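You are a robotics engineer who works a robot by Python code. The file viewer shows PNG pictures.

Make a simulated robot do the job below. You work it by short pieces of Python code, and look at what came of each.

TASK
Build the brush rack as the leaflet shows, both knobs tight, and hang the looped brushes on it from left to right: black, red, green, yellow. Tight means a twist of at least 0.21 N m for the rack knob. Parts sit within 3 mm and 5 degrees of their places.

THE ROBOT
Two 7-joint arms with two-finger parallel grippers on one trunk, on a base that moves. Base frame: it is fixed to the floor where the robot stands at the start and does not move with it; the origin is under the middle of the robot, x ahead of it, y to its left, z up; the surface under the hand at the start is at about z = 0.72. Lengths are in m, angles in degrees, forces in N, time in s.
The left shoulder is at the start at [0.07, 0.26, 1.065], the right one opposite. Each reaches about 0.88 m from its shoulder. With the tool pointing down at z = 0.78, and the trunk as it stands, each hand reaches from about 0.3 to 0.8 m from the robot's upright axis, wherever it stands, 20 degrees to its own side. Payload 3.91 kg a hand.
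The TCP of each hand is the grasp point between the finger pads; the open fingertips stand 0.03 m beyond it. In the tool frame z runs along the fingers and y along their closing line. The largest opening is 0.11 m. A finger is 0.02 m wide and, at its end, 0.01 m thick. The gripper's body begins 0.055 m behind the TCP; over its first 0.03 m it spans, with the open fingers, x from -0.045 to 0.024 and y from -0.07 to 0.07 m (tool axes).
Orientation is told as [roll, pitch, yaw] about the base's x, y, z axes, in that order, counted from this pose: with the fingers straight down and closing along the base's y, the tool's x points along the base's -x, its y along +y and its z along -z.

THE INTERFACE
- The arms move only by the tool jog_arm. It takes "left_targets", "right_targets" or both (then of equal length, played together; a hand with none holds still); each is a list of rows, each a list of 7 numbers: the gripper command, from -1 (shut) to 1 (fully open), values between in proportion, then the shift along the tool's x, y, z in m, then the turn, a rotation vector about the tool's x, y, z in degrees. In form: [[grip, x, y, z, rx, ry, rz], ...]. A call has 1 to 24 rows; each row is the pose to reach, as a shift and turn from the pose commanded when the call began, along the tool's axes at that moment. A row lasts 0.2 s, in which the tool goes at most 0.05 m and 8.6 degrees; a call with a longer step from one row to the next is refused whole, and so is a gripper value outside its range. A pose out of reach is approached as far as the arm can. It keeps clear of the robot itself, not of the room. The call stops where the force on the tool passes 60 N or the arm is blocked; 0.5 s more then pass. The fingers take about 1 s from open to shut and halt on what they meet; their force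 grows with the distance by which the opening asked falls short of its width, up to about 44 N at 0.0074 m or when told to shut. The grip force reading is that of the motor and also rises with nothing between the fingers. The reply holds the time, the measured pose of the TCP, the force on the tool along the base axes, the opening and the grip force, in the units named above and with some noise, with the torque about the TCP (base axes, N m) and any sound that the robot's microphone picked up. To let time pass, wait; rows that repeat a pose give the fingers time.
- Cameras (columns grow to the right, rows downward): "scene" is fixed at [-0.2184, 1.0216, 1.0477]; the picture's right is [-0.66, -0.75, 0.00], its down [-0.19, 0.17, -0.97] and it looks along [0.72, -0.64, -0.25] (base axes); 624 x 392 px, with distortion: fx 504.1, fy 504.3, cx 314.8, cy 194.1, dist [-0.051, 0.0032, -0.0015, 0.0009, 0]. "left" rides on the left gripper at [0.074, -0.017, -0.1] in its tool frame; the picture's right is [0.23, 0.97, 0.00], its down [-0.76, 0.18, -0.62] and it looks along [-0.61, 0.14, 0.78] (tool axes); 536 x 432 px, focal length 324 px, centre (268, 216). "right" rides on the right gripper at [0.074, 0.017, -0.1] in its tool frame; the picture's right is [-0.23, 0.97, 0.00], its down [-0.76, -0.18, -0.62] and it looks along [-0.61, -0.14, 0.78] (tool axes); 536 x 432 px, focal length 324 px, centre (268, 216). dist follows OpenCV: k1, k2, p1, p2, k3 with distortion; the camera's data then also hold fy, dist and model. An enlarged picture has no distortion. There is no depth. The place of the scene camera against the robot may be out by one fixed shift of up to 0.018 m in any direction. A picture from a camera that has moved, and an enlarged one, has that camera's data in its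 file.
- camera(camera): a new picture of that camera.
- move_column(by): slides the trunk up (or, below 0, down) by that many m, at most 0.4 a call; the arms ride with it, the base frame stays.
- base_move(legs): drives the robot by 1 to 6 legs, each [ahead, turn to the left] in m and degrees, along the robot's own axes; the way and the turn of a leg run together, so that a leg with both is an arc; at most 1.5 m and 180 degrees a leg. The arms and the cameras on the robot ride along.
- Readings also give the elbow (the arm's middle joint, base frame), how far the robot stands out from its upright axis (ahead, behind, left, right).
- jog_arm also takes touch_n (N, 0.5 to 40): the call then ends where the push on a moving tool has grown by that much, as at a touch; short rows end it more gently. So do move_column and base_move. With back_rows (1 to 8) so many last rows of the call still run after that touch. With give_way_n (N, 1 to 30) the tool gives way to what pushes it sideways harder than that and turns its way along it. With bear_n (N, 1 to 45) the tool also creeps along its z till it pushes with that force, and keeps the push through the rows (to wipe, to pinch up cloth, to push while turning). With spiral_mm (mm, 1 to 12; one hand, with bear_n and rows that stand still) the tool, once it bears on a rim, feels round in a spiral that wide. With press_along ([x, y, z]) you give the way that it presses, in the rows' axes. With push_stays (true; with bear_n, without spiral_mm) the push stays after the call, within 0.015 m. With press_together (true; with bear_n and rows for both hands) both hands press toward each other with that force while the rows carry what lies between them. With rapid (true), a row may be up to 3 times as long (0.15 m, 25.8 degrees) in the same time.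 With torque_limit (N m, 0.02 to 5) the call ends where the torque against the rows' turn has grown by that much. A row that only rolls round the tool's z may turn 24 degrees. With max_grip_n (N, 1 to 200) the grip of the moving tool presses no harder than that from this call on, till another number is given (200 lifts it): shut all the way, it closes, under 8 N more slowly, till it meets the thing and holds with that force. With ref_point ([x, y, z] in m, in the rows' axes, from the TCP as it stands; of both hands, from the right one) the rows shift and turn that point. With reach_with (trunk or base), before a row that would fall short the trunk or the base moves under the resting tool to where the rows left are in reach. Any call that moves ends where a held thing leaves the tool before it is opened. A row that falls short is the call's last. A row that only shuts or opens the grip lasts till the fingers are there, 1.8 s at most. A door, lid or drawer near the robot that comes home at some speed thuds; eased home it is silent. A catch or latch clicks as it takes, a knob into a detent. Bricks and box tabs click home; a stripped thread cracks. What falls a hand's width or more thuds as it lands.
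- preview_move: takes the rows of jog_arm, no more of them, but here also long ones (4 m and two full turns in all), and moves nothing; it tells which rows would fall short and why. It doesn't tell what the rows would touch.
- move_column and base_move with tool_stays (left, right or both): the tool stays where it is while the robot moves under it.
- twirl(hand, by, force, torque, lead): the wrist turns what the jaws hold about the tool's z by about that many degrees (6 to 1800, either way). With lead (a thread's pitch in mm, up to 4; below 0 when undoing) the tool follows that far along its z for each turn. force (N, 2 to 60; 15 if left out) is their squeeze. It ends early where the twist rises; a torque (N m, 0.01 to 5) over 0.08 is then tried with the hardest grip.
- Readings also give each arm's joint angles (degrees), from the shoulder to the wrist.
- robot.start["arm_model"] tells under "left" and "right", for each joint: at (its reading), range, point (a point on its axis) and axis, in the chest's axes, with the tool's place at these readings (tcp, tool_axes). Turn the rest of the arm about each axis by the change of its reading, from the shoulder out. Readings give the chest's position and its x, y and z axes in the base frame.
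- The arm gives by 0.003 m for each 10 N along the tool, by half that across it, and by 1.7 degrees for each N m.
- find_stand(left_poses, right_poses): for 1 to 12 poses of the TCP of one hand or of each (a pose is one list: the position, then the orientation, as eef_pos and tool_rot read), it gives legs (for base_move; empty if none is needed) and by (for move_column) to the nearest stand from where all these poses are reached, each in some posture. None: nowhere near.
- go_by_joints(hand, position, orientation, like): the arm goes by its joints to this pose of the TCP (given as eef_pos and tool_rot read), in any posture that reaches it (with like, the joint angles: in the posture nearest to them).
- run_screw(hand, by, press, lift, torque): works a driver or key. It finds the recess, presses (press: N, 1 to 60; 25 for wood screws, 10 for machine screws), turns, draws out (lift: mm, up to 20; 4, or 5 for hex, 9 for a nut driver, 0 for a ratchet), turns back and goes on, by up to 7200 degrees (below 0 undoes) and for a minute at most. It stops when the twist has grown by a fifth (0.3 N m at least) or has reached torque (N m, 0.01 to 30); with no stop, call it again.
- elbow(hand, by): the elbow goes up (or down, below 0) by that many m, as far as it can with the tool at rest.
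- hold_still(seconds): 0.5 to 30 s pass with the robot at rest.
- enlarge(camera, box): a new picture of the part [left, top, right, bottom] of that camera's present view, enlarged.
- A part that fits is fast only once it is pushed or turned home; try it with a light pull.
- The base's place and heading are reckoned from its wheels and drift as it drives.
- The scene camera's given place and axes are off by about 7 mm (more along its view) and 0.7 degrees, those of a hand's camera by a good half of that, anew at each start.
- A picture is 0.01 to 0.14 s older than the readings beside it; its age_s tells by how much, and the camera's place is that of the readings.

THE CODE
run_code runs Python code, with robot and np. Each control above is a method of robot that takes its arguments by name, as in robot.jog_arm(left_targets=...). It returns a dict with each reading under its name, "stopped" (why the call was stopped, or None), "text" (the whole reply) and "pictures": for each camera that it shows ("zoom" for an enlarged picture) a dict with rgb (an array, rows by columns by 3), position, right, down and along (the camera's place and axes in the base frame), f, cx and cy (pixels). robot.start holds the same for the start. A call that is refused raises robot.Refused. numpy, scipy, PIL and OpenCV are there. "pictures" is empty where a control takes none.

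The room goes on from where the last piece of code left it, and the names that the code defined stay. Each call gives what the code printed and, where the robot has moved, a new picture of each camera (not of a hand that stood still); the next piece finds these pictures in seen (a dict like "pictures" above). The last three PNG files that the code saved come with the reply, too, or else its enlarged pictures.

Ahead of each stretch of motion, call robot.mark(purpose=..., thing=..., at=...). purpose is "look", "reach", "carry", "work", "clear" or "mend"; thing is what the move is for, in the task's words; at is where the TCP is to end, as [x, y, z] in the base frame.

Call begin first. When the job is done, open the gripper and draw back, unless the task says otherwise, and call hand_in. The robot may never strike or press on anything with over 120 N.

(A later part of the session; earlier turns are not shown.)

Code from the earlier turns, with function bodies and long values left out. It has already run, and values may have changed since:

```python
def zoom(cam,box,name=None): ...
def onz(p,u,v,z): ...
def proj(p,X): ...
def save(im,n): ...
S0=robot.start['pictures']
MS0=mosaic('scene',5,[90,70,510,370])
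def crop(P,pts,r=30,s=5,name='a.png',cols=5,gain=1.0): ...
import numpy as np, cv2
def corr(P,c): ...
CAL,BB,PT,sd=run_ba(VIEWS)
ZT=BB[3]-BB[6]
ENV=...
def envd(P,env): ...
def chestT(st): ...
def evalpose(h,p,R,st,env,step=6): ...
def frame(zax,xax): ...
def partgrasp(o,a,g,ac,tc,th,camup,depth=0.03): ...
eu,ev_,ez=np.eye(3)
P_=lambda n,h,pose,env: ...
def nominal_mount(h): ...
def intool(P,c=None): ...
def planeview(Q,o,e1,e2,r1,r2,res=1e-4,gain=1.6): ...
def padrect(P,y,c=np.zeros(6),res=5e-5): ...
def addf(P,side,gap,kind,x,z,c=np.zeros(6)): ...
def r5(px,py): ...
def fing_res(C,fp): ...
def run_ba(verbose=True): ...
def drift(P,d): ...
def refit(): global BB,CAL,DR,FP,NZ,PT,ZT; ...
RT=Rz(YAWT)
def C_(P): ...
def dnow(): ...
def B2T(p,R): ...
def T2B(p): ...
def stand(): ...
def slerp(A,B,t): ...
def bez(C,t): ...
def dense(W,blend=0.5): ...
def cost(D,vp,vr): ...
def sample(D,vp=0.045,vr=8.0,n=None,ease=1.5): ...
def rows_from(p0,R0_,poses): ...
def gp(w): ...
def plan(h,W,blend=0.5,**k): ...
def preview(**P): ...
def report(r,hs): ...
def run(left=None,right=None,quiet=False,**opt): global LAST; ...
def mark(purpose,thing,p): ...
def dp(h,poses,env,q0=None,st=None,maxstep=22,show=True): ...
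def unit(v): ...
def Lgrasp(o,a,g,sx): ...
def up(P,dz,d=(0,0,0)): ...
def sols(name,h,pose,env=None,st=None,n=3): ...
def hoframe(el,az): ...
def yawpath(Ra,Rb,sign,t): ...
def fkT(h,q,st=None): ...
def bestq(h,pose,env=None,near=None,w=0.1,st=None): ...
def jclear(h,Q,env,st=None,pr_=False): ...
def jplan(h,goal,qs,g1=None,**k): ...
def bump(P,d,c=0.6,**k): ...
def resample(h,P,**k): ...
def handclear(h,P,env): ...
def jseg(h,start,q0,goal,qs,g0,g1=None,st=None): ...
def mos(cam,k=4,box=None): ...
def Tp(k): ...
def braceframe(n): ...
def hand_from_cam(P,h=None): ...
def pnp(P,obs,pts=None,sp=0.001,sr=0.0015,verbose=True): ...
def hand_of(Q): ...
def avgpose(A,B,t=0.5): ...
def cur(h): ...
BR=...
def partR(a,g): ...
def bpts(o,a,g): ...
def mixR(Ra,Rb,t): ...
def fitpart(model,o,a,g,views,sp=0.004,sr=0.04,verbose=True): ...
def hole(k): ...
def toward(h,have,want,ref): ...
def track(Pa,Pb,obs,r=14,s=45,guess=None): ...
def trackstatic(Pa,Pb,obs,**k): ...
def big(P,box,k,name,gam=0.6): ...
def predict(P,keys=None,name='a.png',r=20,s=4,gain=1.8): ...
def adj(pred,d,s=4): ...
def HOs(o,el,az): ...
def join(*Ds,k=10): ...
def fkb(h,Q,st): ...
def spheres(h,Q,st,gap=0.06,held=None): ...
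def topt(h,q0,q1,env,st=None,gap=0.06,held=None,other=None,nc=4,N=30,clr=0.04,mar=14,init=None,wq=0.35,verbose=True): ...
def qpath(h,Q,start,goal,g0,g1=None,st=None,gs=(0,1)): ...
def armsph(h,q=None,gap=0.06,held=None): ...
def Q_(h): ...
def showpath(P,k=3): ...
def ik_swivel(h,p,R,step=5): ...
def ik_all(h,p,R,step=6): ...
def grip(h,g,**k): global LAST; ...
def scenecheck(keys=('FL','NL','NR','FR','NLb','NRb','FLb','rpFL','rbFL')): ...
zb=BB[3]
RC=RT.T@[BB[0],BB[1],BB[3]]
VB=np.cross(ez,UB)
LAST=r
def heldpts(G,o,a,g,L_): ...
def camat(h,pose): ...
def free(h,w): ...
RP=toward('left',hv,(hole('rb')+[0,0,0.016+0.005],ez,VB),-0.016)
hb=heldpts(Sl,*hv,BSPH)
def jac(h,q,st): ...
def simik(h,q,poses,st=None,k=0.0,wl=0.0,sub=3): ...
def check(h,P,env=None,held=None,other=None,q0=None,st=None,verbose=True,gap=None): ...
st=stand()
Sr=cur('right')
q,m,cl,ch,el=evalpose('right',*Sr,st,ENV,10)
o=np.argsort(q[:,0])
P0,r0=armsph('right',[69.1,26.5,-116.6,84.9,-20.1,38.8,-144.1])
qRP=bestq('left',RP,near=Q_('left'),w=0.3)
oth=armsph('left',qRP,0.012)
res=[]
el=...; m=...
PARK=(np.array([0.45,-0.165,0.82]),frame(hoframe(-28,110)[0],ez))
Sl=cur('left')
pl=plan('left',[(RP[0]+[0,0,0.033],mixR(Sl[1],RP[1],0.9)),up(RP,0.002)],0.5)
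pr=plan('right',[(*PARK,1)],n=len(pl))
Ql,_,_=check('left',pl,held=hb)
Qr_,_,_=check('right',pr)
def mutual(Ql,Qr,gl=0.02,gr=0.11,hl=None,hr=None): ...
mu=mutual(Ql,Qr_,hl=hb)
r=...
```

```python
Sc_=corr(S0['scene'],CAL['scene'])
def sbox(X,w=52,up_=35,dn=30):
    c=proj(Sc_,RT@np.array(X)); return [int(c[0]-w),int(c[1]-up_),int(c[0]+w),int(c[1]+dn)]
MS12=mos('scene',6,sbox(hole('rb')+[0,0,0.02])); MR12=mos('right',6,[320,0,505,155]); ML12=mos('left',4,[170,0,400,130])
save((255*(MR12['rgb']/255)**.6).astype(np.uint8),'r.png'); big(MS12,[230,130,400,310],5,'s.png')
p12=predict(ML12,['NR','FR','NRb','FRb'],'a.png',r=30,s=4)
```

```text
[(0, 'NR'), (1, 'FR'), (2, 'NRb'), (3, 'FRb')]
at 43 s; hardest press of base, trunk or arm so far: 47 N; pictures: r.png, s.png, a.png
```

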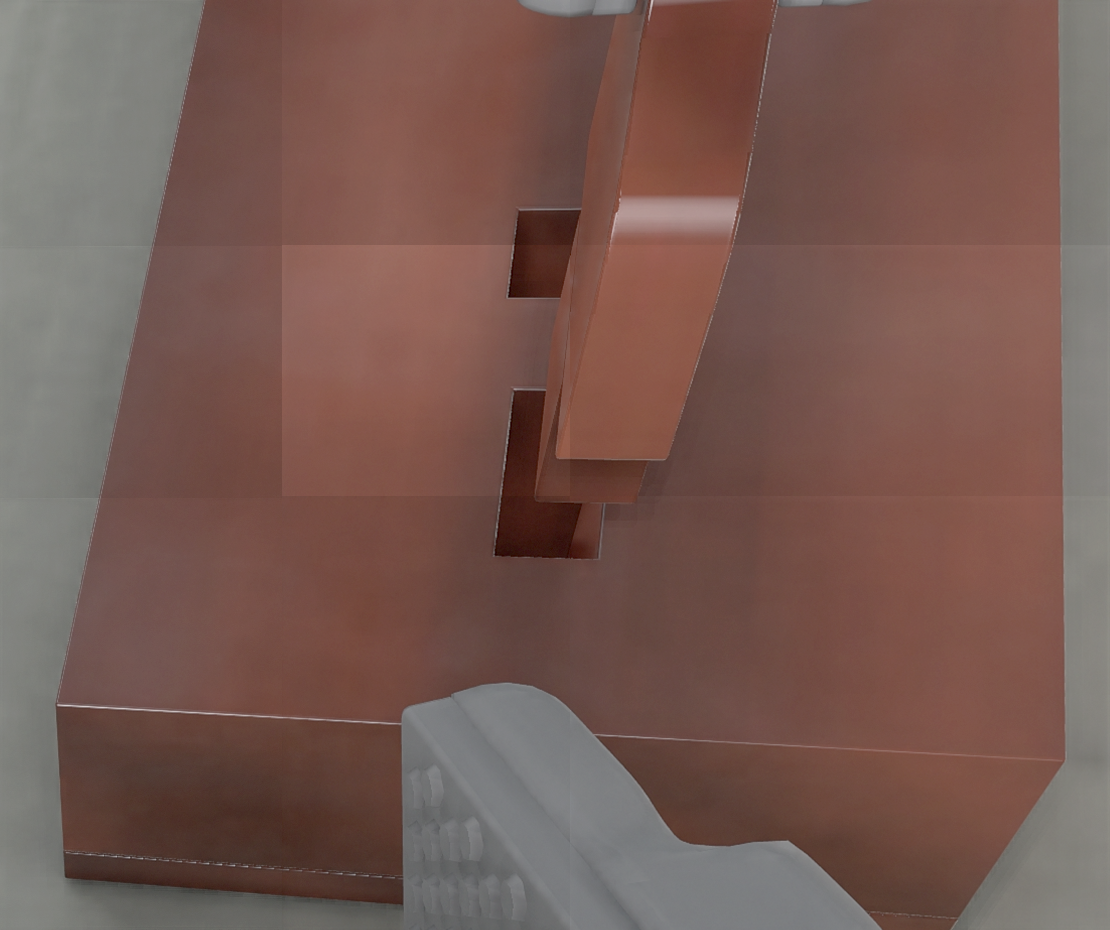

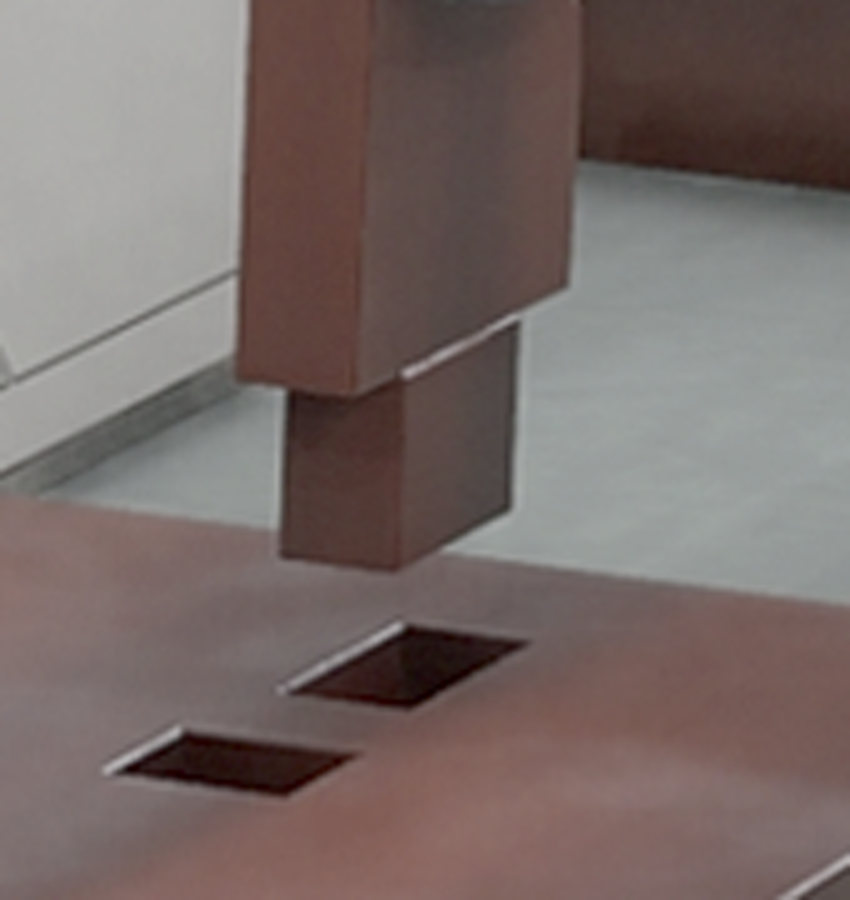

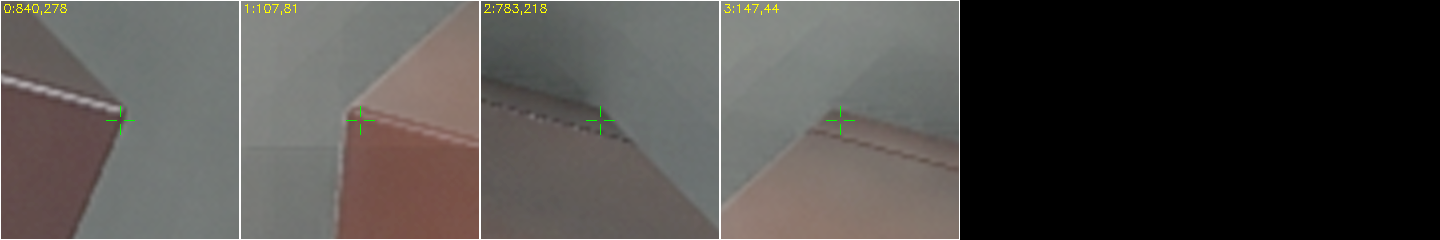

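```python
def unbig(d,box,k): return {n:(box[0]+(v[0]+.5)/k-.5,box[1]+(v[1]+.5)/k-.5) for n,v in d.items()}
BR['ib']=(0,0.0218,-0.0048)
s12s=unbig(dict(rbFL=(277,691),rbNL=(409,709),rbNR=(531,643),rbFR=(402,623),rpFL=(103,772),rpNL=(288,797),rpNR=(359,756),rpFR=(181,729)),[230,130],5)
s12p=unbig(dict(i=(236,382),ib=(358,397),ob=(571,287),ti=(277,557),tib=(399,571),tob=(513,512)),[230,130],5)
r12s=dict(NR=(56,704),NRb=(65,877),FR=(1065,760),rbNR=(494,556),rbFR=(599,559),rbNL=(512,388),rpNL=(518,208),rpNR=(507,297))
r12p=dict(ob=(556,458.5),o=(668,461),tob=(535,501),to=(633,503))
have=fitpart(BR,hole('rb')+[0,0,0.024],ez,VB,[(MS12,s12s,s12p),(MR12,r12s,r12p)]); print(have)
tg=toward('left',have,(hole('rb')+[0,0,0.0175],ez,VB),-0.016)
crop(MR12,list(r12s.values())+list(r12p.values()),r=16,s=5,name='a.png',cols=6,gain=1.8)
```

```text
scene shift [0.1 0.  0. ] {'rbFL': 0.2, 'rbNL': 0.2, 'rbNR': 0.3, 'rbFR': 0.1, 'rpFL': 0.1, 'rpNL': 0.8, 'rpNR': 0.3, 'rpFR': 0.1, 'i': 0.4, 'ib': 0.5, 'ob': 0.4, 'ti': 0.8, 'tib': 0.4, 'tob': 0.1}
right shift [ 0.6  0.6 -0.5] {'NR': 0.3, 'NRb': 0.9, 'FR': 0.4, 'rbNR': 0.8, 'rbFR': 0.5, 'rbNL': 1.5, 'rpNL': 0.3, 'rpNR': 0.3, 'ob': 1.4, 'o': 2.2, 'tob': 0.6, 'to': 0.6}
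sd mm/mrad [0.11 0.14 0.11 4.33 6.31 4.71]
(array([ 0.5099, -0.0355,  0.7793]), array([ 0.0028, -0.0093,  1.    ]), array([-0.0066,  0.9999,  0.0093]))
turn deg [-0.53 -0.16 -0.43] ref shift mm [-2.06  2.27 -8.22]
at 43 s; hardest press of base, trunk or arm so far: 47 N; pictures: a.png
```

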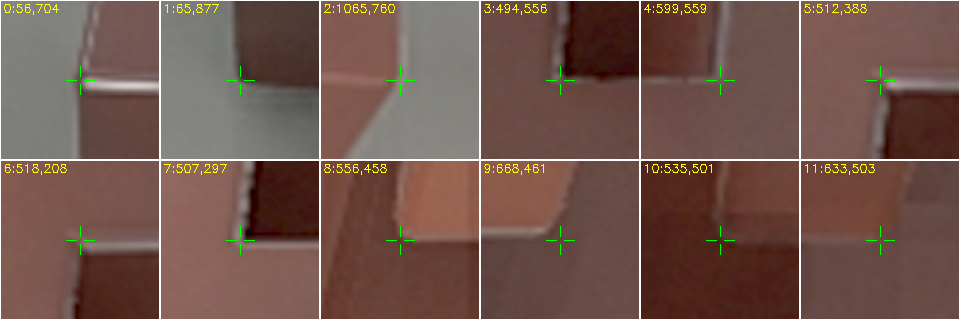

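```python
mark('carry','second brace',tg[0]); P=plan('left',[tg],vp=0.006,ease=1); r=run(left=P)
MS13=mos('scene',6,sbox(hole('rb')+[0,0,0.02])); MR13=mos('right',6,[320,0,505,155])
def guess_part(P0,P1,obs,model,f0,f1):
    def X(f,k): o,a,g=f; return o+a*model[k][0]+g*model[k][1]+np.cross(g,a)*model[k][2]
    Q=C_(P0); return {k:np.array(obs[k])+proj(Q,X(f1,k))-proj(Q,X(f0,k)) for k in obs}
want=(hole('rb')+[0,0,0.0175],ez,VB)
gs=guess_part(MS12,MS13,s12p,BR,have,want); gr=guess_part(MR12,MR13,r12p,BR,have,want)
crop(MS13,list(gs.values()),r=10,s=8,name='a.png',cols=6,gain=1.8); 
rs_={k:r12s[k] for k in('NR','rbNR','rbFR','rpNL')}
crop(MR13,list(gr.values())+list(rs_.values()),r=20,s=4,name='b.png',cols=6,gain=1.8); print(list(gs),list(gr),list(rs_))
big(MR13,[440,340,720,620],3,'r.png')
```

```text
left T [ 0.5068 -0.0231  0.8308] z [ 0.005 -0.    -1.   ] x [-0.008 -1.     0.   ] F [ 0.4 -1.1  0.4] Tq [-0.02  0.01 -0.01] gap 0.0098 gf 43.8 q [78.5, 13.8, -116.0, 119.4, -69.9, -23.9, -60.3]
clock 44.0 stopped None ["left joints allow a turn about the tool's z of: [110.0, -230.0]", 'hardest press of base, trunk or arm so far: 47 N', 'stops so far: 1']
['i', 'ib', 'ob', 'ti', 'tib', 'tob'] ['ob', 'o', 'tob', 'to'] ['NR', 'rbNR', 'rbFR', 'rpNL']
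at 44 s; hardest press of base, trunk or arm so far: 47 N; pictures: scene, left, a.png, b.png, r.png
```

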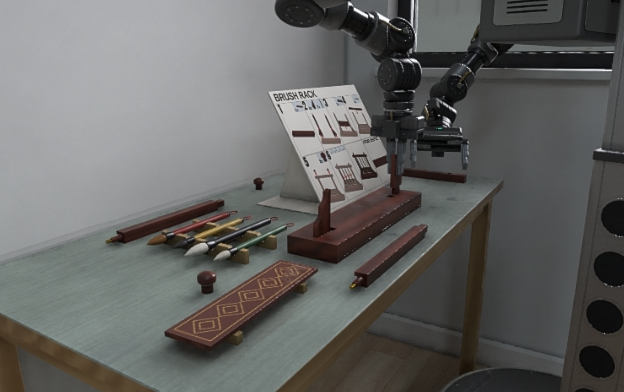

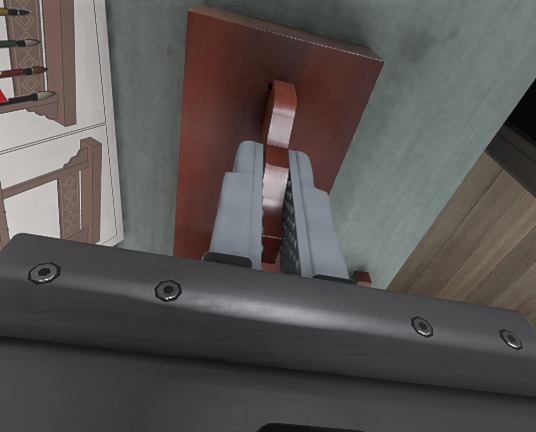

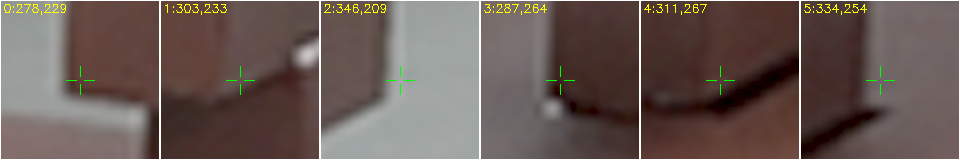

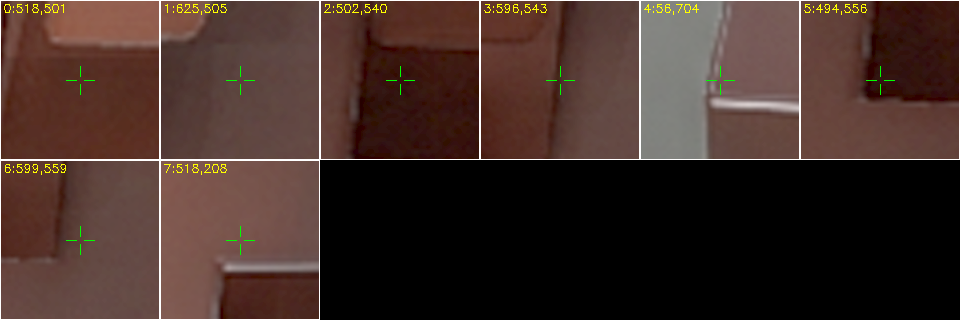

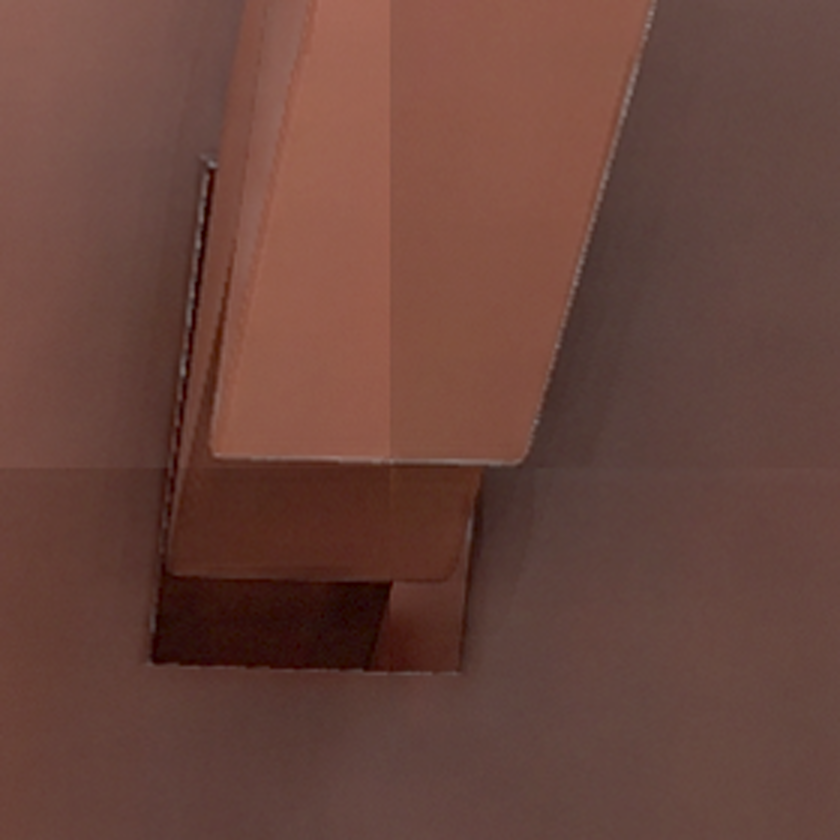

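```python
s13p=adj(gs,dict(i=(-16,16),ib=(-18,22),ob=(-13,21),ti=(-12,18),tob=(-14,21)),8)
r13p=adj(gr,dict(ob=(-33,-37),o=(-45,-39),tob=(-29,-33),to=(-21,-35)),4); r13s=adj(rs_,dict(NR=(-13,22),rbNR=(-19,21),rbFR=(-22,21),rpNL=(-21,26)),4)
have=fitpart(BR,hole('rb')+[0,0,0.0175],ez,VB,[(MS13,s12s,s13p),(MR13,r13s,r13p)]); print(have)
tg=toward('left',have,(hole('rb')+[0,0,0.0168],ez,VB),-0.016)
```

```text
scene shift [0.1 0.1 0. ] {'rbFL': 0.2, 'rbNL': 0.2, 'rbNR': 0.3, 'rbFR': 0.2, 'rpFL': 0.1, 'rpNL': 0.8, 'rpNR': 0.3, 'rpFR': 0.1, 'i': 0.3, 'ib': 0.5, 'ob': 0.0, 'ti': 0.3, 'tob': 0.2}
right shift [0.6 0.4 0. ] {'NR': 0.2, 'rbNR': 0.5, 'rbFR': 0.2, 'rpNL': 0.7, 'ob': 0.7, 'o': 0.9, 'tob': 1.2, 'to': 1.1}
sd mm/mrad [0.11 0.15 0.11 4.45 6.55 4.7 ]
(array([ 0.5074, -0.0307,  0.7707]), array([-0.0106,  0.0013,  0.9999]), array([ 0.007 ,  1.    , -0.0012]))
turn deg [0.07 0.6  0.35] ref shift mm [ 0.2  -2.44 -0.28]
at 44 s; hardest press of base, trunk or arm so far: 47 N; pictures: none, as the robot has not moved
```

```python
p,R=cur('left'); b=(p+[0.0002,-0.0024,0],R)
mark('work','second brace',up(b,-0.017)[0])
P=[(*up(b,dz),-1) for dz in(0,0,-0.0015,-0.004,-0.008,-0.012,-0.0155,-0.018,-0.0195)]
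r=run(left=P,touch_n=7); print((cur('left')[0]-p)*1000)
MR13=mos('right',6,[370,30,459,102]); big(MR13,[0,0,534,432],2,'r.png'); z=zoom('scene',sbox(hole('rb')+[0,0,0.02]),'s.png')
```

```text
left T [ 0.5071 -0.0262  0.814 ] z [ 0.01  -0.001 -1.   ] x [-0.006 -1.     0.001] F [0.8 2.4 0.5] Tq [ 0.12 -0.05  0.04] gap 0.0098 gf 43.5 q [76.5, 13.4, -116.6, 116.7, -68.9, -25.3, -62.3]
clock 46.3 stopped stopped in row 9 (left hand): the force on the tool changed by as much as was asked; the commanded pose now lies on the row's line, as far along as the tool got ["left joints allow a turn about the tool's z of: [110.0, -230.0]", 'hardest press of base, trunk or arm so far: 47 N', 'stops so far: 1', "stopped in row 9 (left hand): the force on the tool changed by as much as was asked; the commanded pose now lies on the row's line, as far along as the tool got"]
[  0.3471  -3.1643 -16.8186]
at 46 s; hardest press of base, trunk or arm so far: 47 N; pictures: scene, left, r.png, s.png
```

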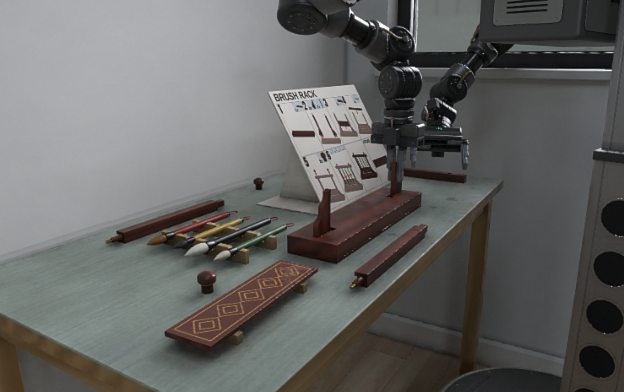

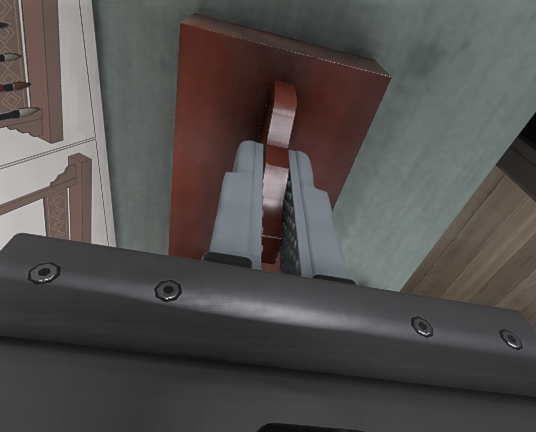

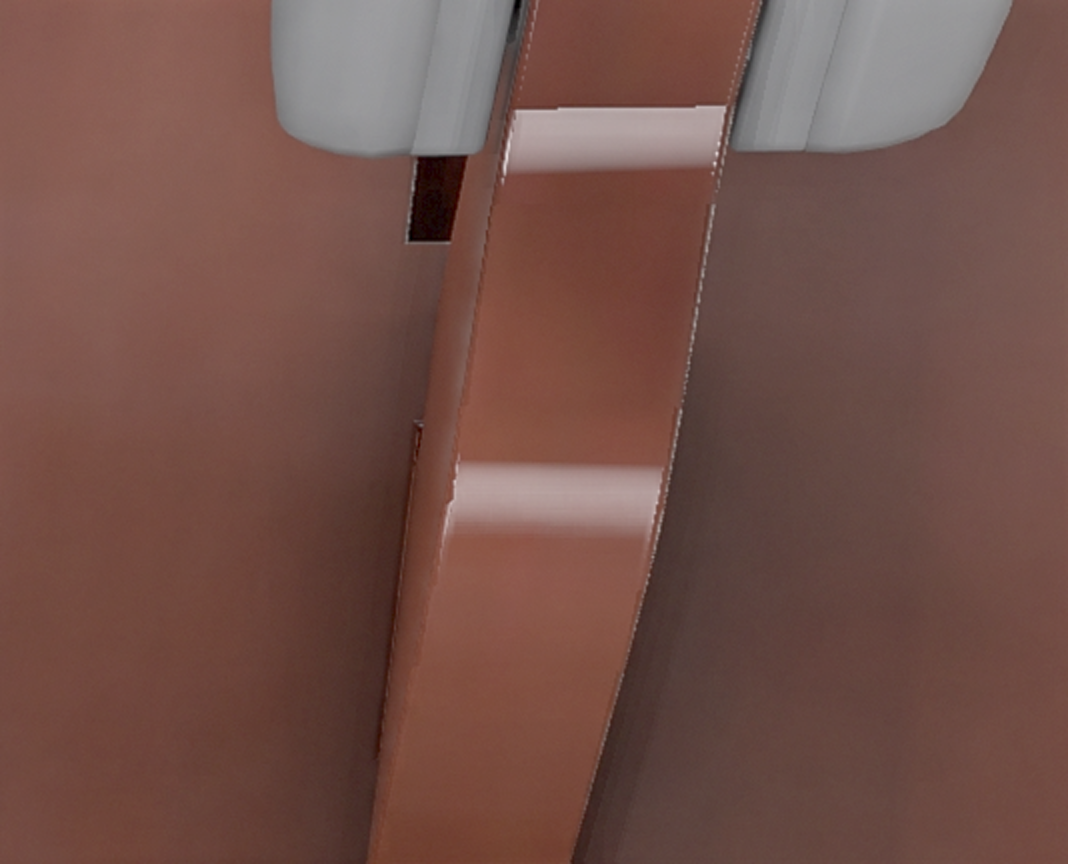

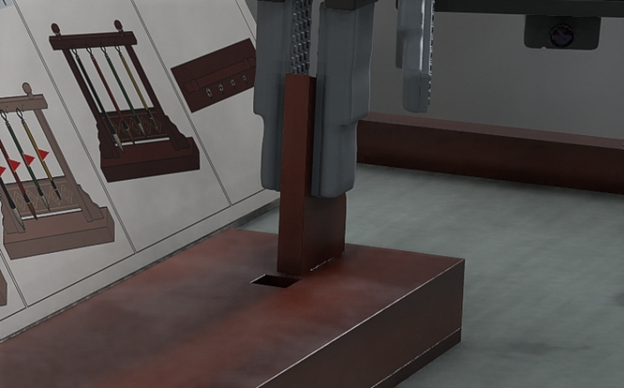

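```python
ENV['braceR']=([RC[0],RC[1]-0.169,zb+0.04],[0.005,0.022,0.04],None)
ENV['panel']=([0.481,0.545,ZT+0.01],[0.042,0.133,0.01],None)
for k in('BshN','BshF','BtN','BtF','BbN'): print(k,Tp(k))
S=C_(MS0); A_={n:onz(S,*p,ZT+h) for n,p,h in[('tN',(1386.5,1022.5),.0218),('tF',(1321,1009),.0218),('shN',(1674,788),.0218),('shF',(1623,777),.0218),('bN',(1386,1089),0),('bshN',(1674,835),0)]}; print(A_)
crop(MS0,[(1386.5,1022.5),(1321,1009),(1674,788),(1623,777),(1386,1089),(1674,835),(1689,773),(1657,769),(1688,805)],r=16,s=5,gain=1.8)
st=stand(); Ao=np.array([0.386,0.138,ZT+0.011]); Aa=unit([-0.011,1,0]); Ag=np.cross(Aa,ez)
for cu in(1,-1):
  for th in(45,50,55):
    tc=-0.0102+0.01*np.sin(np.radians(th))
    sols('A %d %d'%(cu,th),'left',partgrasp(Ao,Aa,Ag,0.16,tc,th,cu)); sols('  postR','left',partgrasp(hole('rp'),ez,VB,0.16,tc,th,cu)); sols('  postR up','left',partgrasp(hole('rp')+[0,0,0.04],ez,VB,0.16,tc,th,cu))
```

```text
BshN [0.8468 0.1995 0.7383]
BshF [0.8676 0.2001 0.7411]
BtN [0.8457 0.4598 0.7413]
BtF [0.8668 0.4602 0.7419]
BbN [0.8457 0.46   0.7199]
{'tN': array([0.3745, 0.3983, 0.7417]), 'tF': array([0.3957, 0.3994, 0.7417]), 'shN': array([0.3757, 0.1429, 0.7417]), 'shF': array([0.3971, 0.14  , 0.7417]), 'bN': array([0.3745, 0.3974, 0.7199]), 'bshN': array([0.3774, 0.1344, 0.7199])}
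A 1 45           hand 0.027 [4, 82, -93, 104, 12, 21, 18] 40 | [151, 100, 127, 104, 2, 21, 14] 19 | [-48, 44, 21, 100, -66, 10, -9] 18 | 
  postR          hand 0.077 [102, 16, -141, 104, -32, 45, -167] 5 | 
  postR up       hand 0.107 [107, 18, -138, 108, -35, 47, -165] 7 | 
A 1 50           hand 0.013 [9, 80, -100, 100, 17, 28, 20] 44 | [-45, 74, -28, 100, -9, 29, 9] 21 | [153, 101, 126, 100, 3, 29, 14] 17 | 
  postR          hand 0.096 [103, 18, -138, 108, -35, 39, -166] 6 | 
  postR up       hand 0.125 [109, 19, -138, 111, -35, 42, -163] 9 | 
A 1 55           hand -0.001 [4, 78, -96, 95, 20, 36, 21] 49 | [-44, 71, -26, 95, -14, 36, 6] 22 | [150, 104, 130, 95, 2, 37, 13] 17 | 
  postR          hand 0.114 [105, 18, -138, 112, -36, 33, -163] 9 | 
  postR up       hand 0.138 [109, 20, -134, 115, -38, 35, -162] 10 | 
A -1 45          hand 0.035 [35, 80, -131, 104, 22, 20, -159] 13 | [161, 99, 115, 104, 6, 21, -165] 7 | [-29, 80, -53, 104, 2, 21, -166] 6 | 
  postR          hand 0.034 [92, 23, -120, 102, -57, 41, 5] 27 | 
  postR up       hand 0.053 [97, 24, -120, 106, -56, 44, 8] 27 | 
A -1 50          hand 0.026 [32, 78, -131, 99, 27, 27, -156] 16 | [160, 100, 116, 100, 7, 29, -164] 8 | [-43, 40, 25, 93, -76, 13, 164] 8 | 
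  postR          hand 0.044 [93, 24, -119, 106, -57, 35, 8] 27 | 
  postR up       hand 0.063 [99, 25, -120, 110, -55, 39, 12] 27 | 
A -1 55          hand 0.016 [24, 77, -123, 94, 30, 35, -154] 18 | [-43, 44, 20, 88, -73, 21, 161] 11 | [161, 102, 115, 95, 8, 37, -164] 8 | 
  postR          hand 0.055 [95, 24, -120, 111, -55, 30, 12] 27 | 
  postR up       hand 0.074 [101, 25, -119, 114, -55, 33, 15] 28 |
at 46 s; hardest press of base, trunk or arm so far: 47 N; pictures: a.png
```

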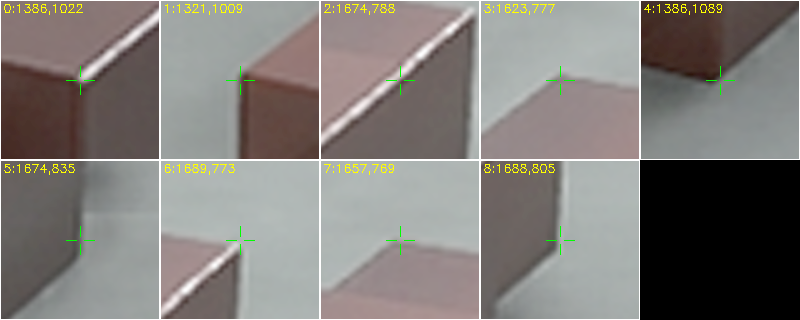

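```python
Aa=unit([-0.0055,1,0]); Ag=np.cross(Aa,ez); Ao=np.array([0.3865,0.139,ZT+0.011])
THA=50; TCA=-0.0102+0.01*np.sin(np.radians(THA)); ACA=0.16
GA=partgrasp(Ao,Aa,Ag,ACA,TCA,THA,-1); HA=up(GA,0.035)
ENV['postA']=([0.386,0.27,ZT+0.011],[0.012,0.165,0.011],None)
S_=cur('left'); lift=up(S_,0.06); q0=simik('left',Q_('left'),[(*lift,0)],k=0.5)[-1]; qA=bestq('left',HA); print(q0.round(),qA.round())
Q=topt('left',q0,qA,ENV,gap=0.045,other=armsph('right',gap=0.11))
pl=sample(join(dense([(*S_,gp(0.03)),(*lift,gp(0.03))]),qpath('left',Q,lift,HA,gp(0.03),gp(0.046))),vr=8.3); showpath(pl)
Qs_,_,_=check('left',pl+[(*GA,gp(0.046))],other=armsph('right',gap=0.11))
PSPH=[(a,0,0,0.014) for a in np.arange(-0.015,0.29,0.03)]
hA=heldpts(GA,Ao,Aa,Ag,PSPH); E_={k:v for k,v in ENV.items() if k!='postA'}
PR=partgrasp(hole('rp')+[0,0,0.032],ez,VB,ACA,TCA,THA,-1); PRh=up(PR,0.015,(0,0.012,0))
Q2=topt('left',Qs_[-2],bestq('left',PRh),E_,gap=0.022,held=hA,other=armsph('right',gap=0.11),nc=5)
car=sample(join(dense([(*GA,-1),(*HA,-1)]),qpath('left',Q2,HA,PRh,-1),dense([(*PRh,-1),(*PR,-1)])),vr=8.3); showpath(car)
check('left',car,E_,held=hA,other=armsph('right',gap=0.11),q0=Qs_[-1])
preview(left=pl+[(*GA,0)]); preview(left=pl+[(*GA,0)]*2+car);
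```

```text
[  84.   13. -114.  125.  -73.  -19.  -54.] [  34.   85. -127.  106.   19.   27. -160.]
topt cost 4.7  min clr(mid) 0.040  margin 11  len 0.43 rot 63
[ 0.507 -0.026  0.829] z [ 0.01 -0.   -1.  ] x [-0.01 -1.    0.  ] -0.45
[0.514 0.025 0.895] z [-0.18 -0.22 -0.96] x [-0.   -0.98  0.22] -0.4
[0.456 0.119 0.835] z [-0.21 -0.53 -0.82] x [ 0.07 -0.84  0.53] -0.32
[0.393 0.231 0.819] z [-0.06 -0.72 -0.7 ] x [ 0.11 -0.7   0.71] -0.23
[0.385 0.322 0.783] z [ 0.   -0.77 -0.64] x [ 0.   -0.64  0.77] -0.16
[0.385 0.322 0.783] z [ 0.   -0.77 -0.64] x [ 0.   -0.64  0.77] -0.16
check left rows 14 end q [  19.   80. -113.   99.   20.   28. -159.] margin 11 (j7)
   arm [151, 178, 197, 188, 165, 178, 165, 146, 152, 174, 193, 199, 195, 161]
   hand [51, 91, 118, 116, 107, 111, 89, 52, 39, 40, 42, 52, 57, 23]
   fing [5, 10, 34, 40, 51, 63, 48, 42, 49, 51, 43, 28, 20, 5]
   other [60, 71, 116, 137, 157, 181, 209, 244, 285, 328, 370, 406, 418, 423]
topt cost 10.1  min clr(mid) 0.040  margin 11  len 0.44 rot 144
[0.385 0.321 0.762] z [ 0.   -0.77 -0.64] x [ 0.01 -0.64  0.77] -1.0
[0.375 0.237 0.8  ] z [-0.13 -0.77 -0.63] x [ 0.34 -0.63  0.7 ] -1.0
[0.393 0.178 0.824] z [-0.35 -0.7  -0.62] x [ 0.6  -0.68  0.43] -1.0
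[0.421 0.125 0.87 ] z [-0.56 -0.56 -0.61] x [ 0.69 -0.72  0.03] -1.0
[0.448 0.081 0.926] z [-0.69 -0.36 -0.62] x [ 0.67 -0.64 -0.37] -1.0
[0.473 0.048 0.976] z [-0.73 -0.19 -0.66] x [ 0.68 -0.36 -0.64] -1.0
[0.52  0.01  0.979] z [-0.65 -0.01 -0.76] x [ 0.76 -0.02 -0.65] -1.0
[0.525 0.001 0.969] z [-0.64  0.   -0.77] x [ 0.77 -0.   -0.64] -1.0
check left rows 20 end q [ 86.  28. -99. 107. -77.  33.   6.] margin 6 (j5)
   arm [178, 200, 181, 159, 139, 127, 125, 133, 150, 171, 174, 156, 151, 155, 165, 176, 184, 189, 187, 178]
   hand [39, 52, 50, 48, 44, 40, 42, 47, 56, 75, 100, 104, 101, 99, 98, 96, 90, 80, 66, 59]
   fing [19, 46, 51, 53, 56, 63, 71, 75, 83, 94, 108, 124, 123, 127, 132, 136, 135, 130, 118, 107]
   held [14, 41, 46, 46, 43, 41, 40, 40, 40, 41, 42, 42, 42, 42, 41, 36, 29, 18, 3, -2]
   other [255, 228, 198, 174, 156, 141, 127, 115, 105, 99, 93, 93, 94, 95, 96, 98, 100, 103, 106, 101]
preview: every row is in reach
preview: every row is in reach
at 46 s; hardest press of base, trunk or arm so far: 47 N; pictures: scene
```

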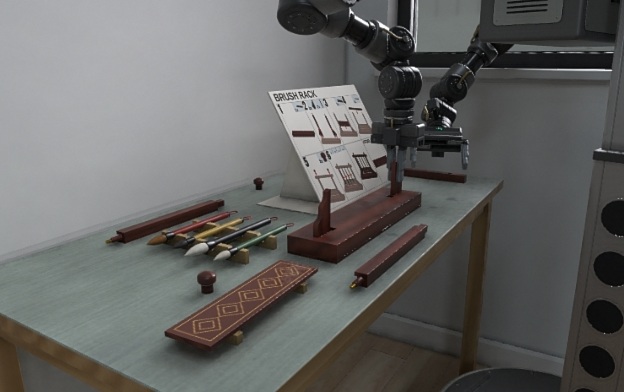

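```python
mark('clear','second brace',lift[0]); grip('left',gp(0.03))
mark('reach','near post',GA[0]); r=run(left=pl); print(HA[0])
ML14=mos('left',4); save((255*(ML14['rgb']/255)**.7).astype(np.uint8),'l.png')
```

```text
left T [ 0.5064 -0.0277  0.8141] z [ 0.002 -0.005 -1.   ] x [-0.006 -1.     0.005] F [ 0.8 -0.2  0.4] Tq [-0.   -0.01  0.01] gap 0.0293 gf 0.1 q [76.4, 13.6, -116.4, 116.5, -68.6, -25.0, -62.9]
clock 46.8 stopped None ["left joints allow a turn about the tool's z of: [110.0, -230.0]", 'hardest press of base, trunk or arm so far: 47 N', 'stops so far: 1']
left T [0.3881 0.3236 0.7807] z [ 0.002 -0.769 -0.639] x [ 0.001 -0.639  0.769] F [ 0.  -0.2  0.1] Tq [-0.02  0.04 -0.02] gap 0.0455 gf 0.2 q [29.7, 84.5, -122.1, 104.8, 18.5, 28.1, -160.2]
clock 50.2 stopped None ["left joints allow a turn about the tool's z of: [10.0, -330.0]", 'hardest press of base, trunk or arm so far: 47 N', 'stops so far: 1']
[0.3855 0.322  0.7827]
at 50 s; hardest press of base, trunk or arm so far: 47 N; pictures: scene, left
```

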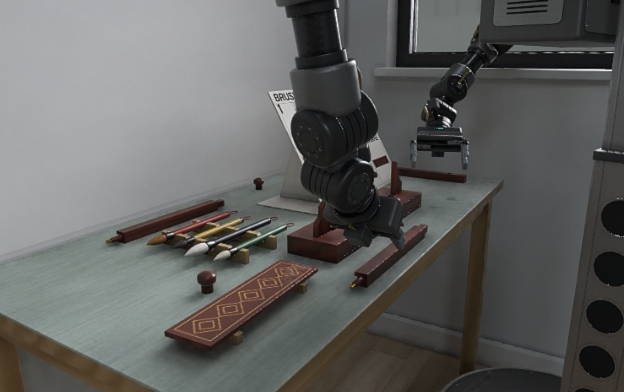

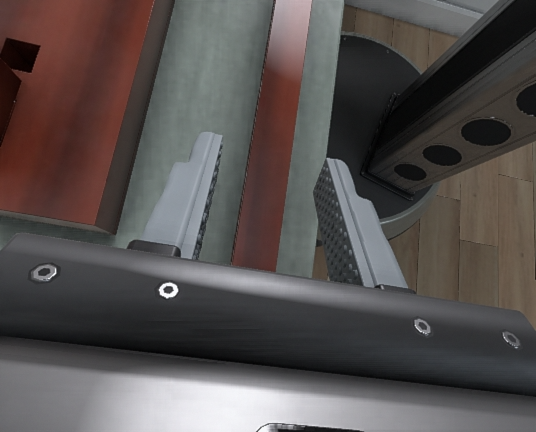

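View /workdir/runs/start0/l.png

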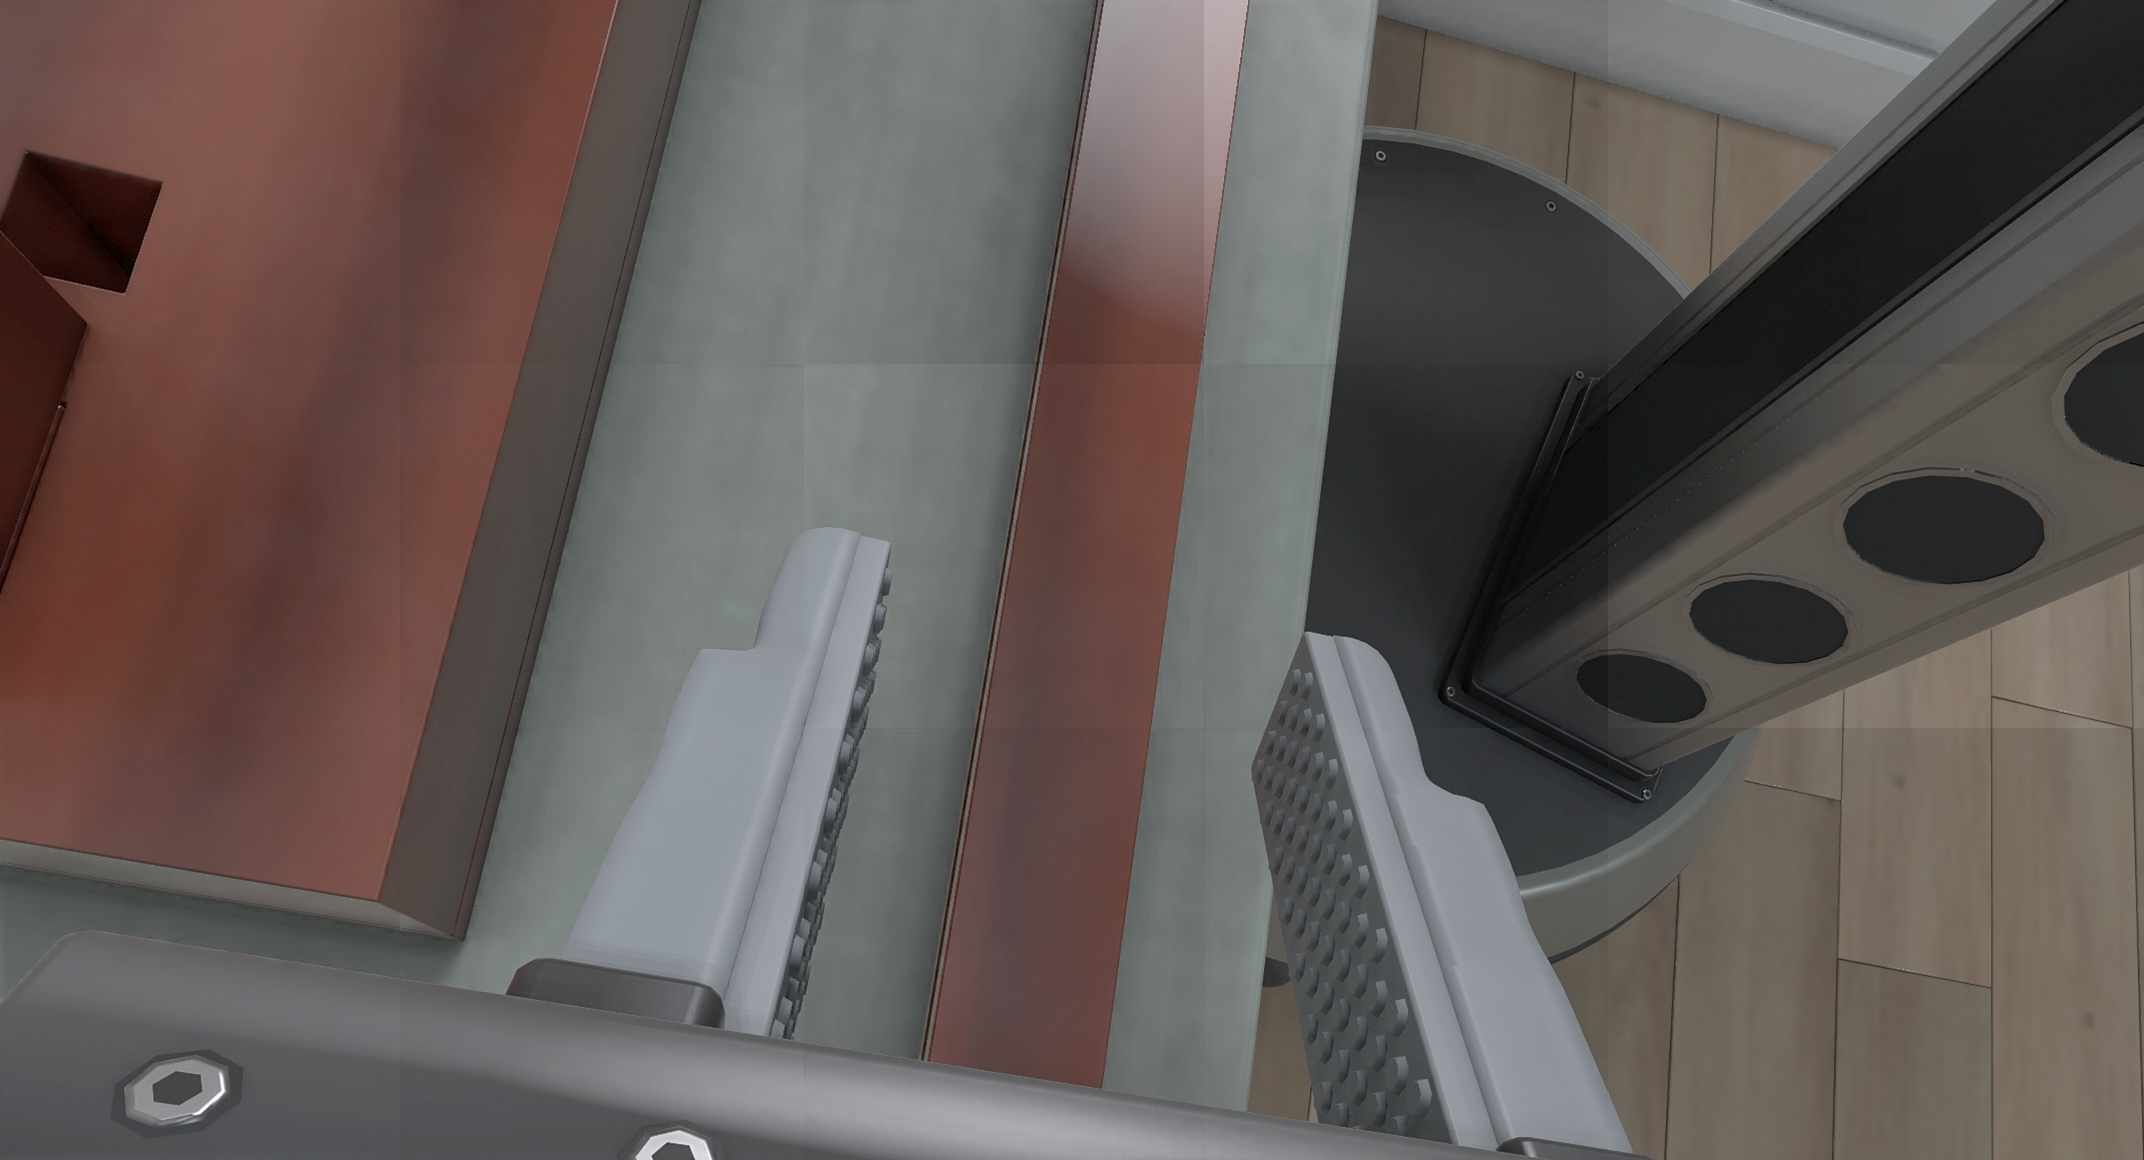

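```python
l14=dict(NL=(378,900),NLb=(466,940),lpNR=(162,182),lpNL=(125,293),lpFR=(25,150))
Q=pnp(ML14,l14); p,R=hand_of(Q); print(p,cur('left')[0])
e=[onz(Q,*x,ZT+0.0218) for x in[(1248,0),(1101,1085),(1102,0),(932,1060)]]; print(np.round(e,4))
Aa=unit(e[1]-e[0]+e[3]-e[2]); Ag=np.cross(Aa,ez); m=np.mean(e,0); Ao=m+Aa*(0.139-m[1]); Ao[2]=ZT+0.011; print(Aa,Ao)
GA=partgrasp(Ao,Aa,Ag,ACA,TCA,THA,-1); off=cur('left')[0]-p
tg=(GA[0]+off+[0,0,0.0008],GA[1]); P=plan('left',[tg],vp=0.02); r=run(left=P); print(tg[0])
```

```text
pnp shift mm [0.5122 0.7504 0.0807] deg [-0.0409 -0.0257  0.0862] res [0.3 0.8 1.  0.1 0.5]
[0.3882 0.3244 0.7808] [0.3881 0.3236 0.7807]
[[0.376  0.1855 0.7417]
 [0.3752 0.3478 0.7417]
 [0.3975 0.1926 0.7417]
 [0.3963 0.3479 0.7417]]
[-0.0064  1.      0.    ] [0.3871 0.139  0.7309]
left T [0.3848 0.3201 0.7479] z [ 0.004 -0.765 -0.644] x [ 0.01  -0.644  0.765] F [ 0.  -0.6 -1.1] Tq [ 0.01 -0.    0.03] gap 0.0455 gf 0.0 q [26.0, 79.0, -122.0, 99.3, 23.5, 27.7, -157.6]
clock 51.4 stopped None ["left joints allow a turn about the tool's z of: [10.0, -330.0]", 'hardest press of base, trunk or arm so far: 47 N', 'stops so far: 1']
[0.3858 0.3211 0.7484]
at 51 s; hardest press of base, trunk or arm so far: 47 N; pictures: scene, left
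```

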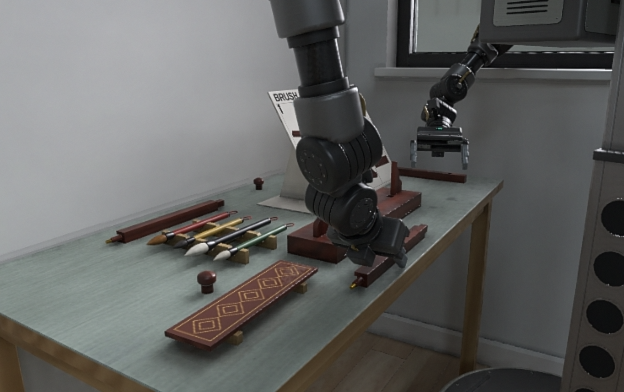

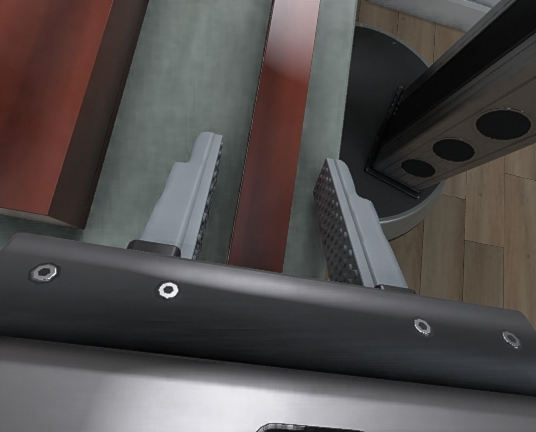

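```python
grip('left',-1); S_=cur('left')
g_=unit(S_[1][:,1]*[1,1,0])*np.sign(S_[1][0,1]); a_=np.cross(ez,g_); o_=Ao+g_*((S_[0]-Ao)@g_)+0*a_; o_=o_+a_*((Ao-o_)@a_); 
tip=S_[0]+S_[1][:,2]*0.03; o_=tip-a_*((tip-Ao)@a_); o_[2]=ZT+0.0109; hvA=(o_,a_,g_); print(hvA)
ENV.pop('postA'); hA=heldpts(S_,*hvA,PSPH)
PR=toward('left',hvA,(hole('rp')+[0,0.003,0.026+0.008],ez,VB),-0.026); PRh=up(PR,0.015,(0,0.014,0)); HA=up(S_,0.035)
q0=simik('left',Q_('left'),[(*HA,0)],k=0.5)[-1]
Q2=topt('left',q0,bestq('left',PRh),ENV,gap=0.022,held=hA,other=armsph('right',gap=0.11),nc=5,wq=0.8)
car=sample(join(dense([(*S_,-1),(*HA,-1)]),qpath('left',Q2,HA,PRh,-1),dense([(*PRh,-1),(*PR,-1)])),vr=7.5,vp=0.04,ease=2.5); showpath(car)
_,d,m=check('left',car,ENV,held=hA,other=armsph('right',gap=0.11))
r=preview(left=car+[(*up(PR,-0.034),-1)])
```

```text
left T [0.3848 0.3206 0.7484] z [ 0.01  -0.763 -0.646] x [ 0.005 -0.646  0.763] F [-0.6 -0.9 -0.6] Tq [-0.08  0.01 -0.03] gap 0.0216 gf 43.6 q [26.0, 79.2, -122.0, 99.6, 23.6, 27.3, -158.0]
clock 52.2 stopped None ["left joints allow a turn about the tool's z of: [10.0, -330.0]", 'hardest press of base, trunk or arm so far: 47 N', 'stops so far: 1']
(array([0.3868, 0.139 , 0.7308]), array([-0.0107,  0.9999,  0.    ]), array([0.9999, 0.0107, 0.    ]))
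turn deg [68.85 69.53 68.79] ref shift mm [ 120.74 -109.16   30.73]
topt cost 16.9  min clr(mid) 0.040  margin 11  len 0.45 rot 150
[0.385 0.32  0.756] z [ 0.01 -0.76 -0.65] x [ 0.01 -0.65  0.76] -1.0
[0.38  0.267 0.795] z [-0.1  -0.77 -0.63] x [ 0.25 -0.63  0.73] -1.0
[0.383 0.191 0.803] z [-0.31 -0.75 -0.59] x [ 0.52 -0.65  0.56] -1.0
[0.408 0.129 0.838] z [-0.49 -0.67 -0.56] x [ 0.67 -0.7   0.25] -1.0
[0.442 0.086 0.886] z [-0.65 -0.51 -0.56] x [ 0.68 -0.73 -0.12] -1.0
[0.465 0.059 0.937] z [-0.75 -0.32 -0.58] x [ 0.63 -0.62 -0.47] -1.0
[0.479 0.047 0.978] z [-0.77 -0.15 -0.62] x [ 0.63 -0.37 -0.69] -1.0
[0.515 0.024 0.985] z [-0.68 -0.02 -0.74] x [ 0.74 -0.06 -0.67] -1.0
[0.525 0.004 0.969] z [-0.65  0.   -0.76] x [ 0.76 -0.   -0.65] -1.0
check left rows 24 end q [  88.   28. -102.  108.  -74.   34.    7.] margin 8 (j5)
   arm [173, 193, 193, 174, 152, 129, 112, 104, 109, 123, 143, 169, 149, 132, 126, 130, 140, 153, 165, 176, 184, 189, 182, 178]
   hand [34, 56, 48, 45, 43, 41, 40, 43, 51, 61, 73, 90, 95, 88, 84, 83, 85, 86, 87, 84, 79, 71, 61, 58]
   fing [13, 35, 47, 49, 49, 50, 54, 62, 69, 73, 81, 91, 104, 103, 104, 110, 120, 129, 136, 138, 134, 127, 113, 108]
   held [7, 29, 42, 44, 44, 41, 40, 41, 43, 45, 42, 41, 40, 40, 41, 43, 46, 47, 43, 35, 28, 15, 5, 1]
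   other [258, 249, 225, 203, 182, 162, 143, 122, 104, 90, 80, 75, 72, 73, 77, 82, 89, 97, 105, 111, 114, 117, 109, 105]
preview: every row is in reach
at 52 s; hardest press of base, trunk or arm so far: 47 N; pictures: scene, left
```

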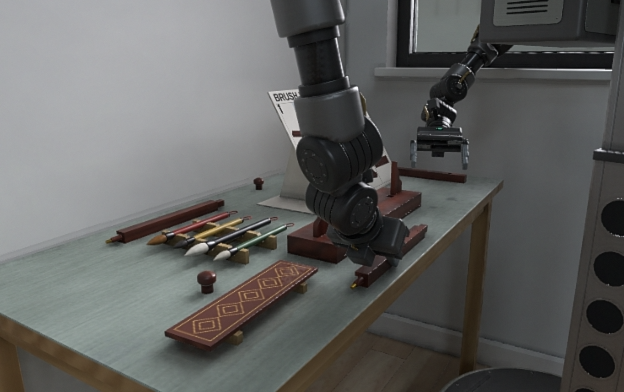

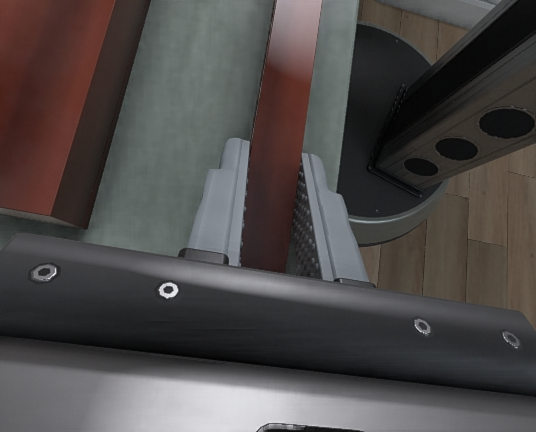

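```python
PR=up(PR,0,(0,0.003,0)); PRh=up(PR,0.015,(0,0.012,0))
car=sample(join(dense([(*S_,-1),(*HA,-1)]),qpath('left',Q2,HA,PRh,-1),dense([(*PRh,-1),(*PR,-1)])),vr=7.6,vp=0.04,ease=2.5); print(len(car))
r=preview(left=car)
mark('carry','near post',PR[0]); r=run(left=car); print(PR[0])
MS15=mos('scene',6,[345,95,449,215]); MR15=mos('right',6,[320,0,505,155]); ML15=mos('left',3)
save((255*(MR15['rgb']/255)**.6).astype(np.uint8),'r.png'); big(MS15,[0,0,624,720],2,'s.png')
```

```text
23
preview: every row is in reach
left T [0.5246 0.0062 0.9712] z [-0.649  0.007 -0.761] x [ 0.761 -0.004 -0.649] F [-0.6  0.4 -0.9] Tq [-0.01  0.01  0.01] gap 0.0216 gf 44.0 q [89.0, 28.0, -104.4, 108.4, -71.7, 34.8, 6.9]
clock 57.3 stopped None ["left joints allow a turn about the tool's z of: [180.0, -160.0]", 'hardest press of base, trunk or arm so far: 47 N', 'stops so far: 1']
[0.5253 0.0068 0.9692]
at 57 s; hardest press of base, trunk or arm so far: 47 N; pictures: scene, left, r.png, s.png
```

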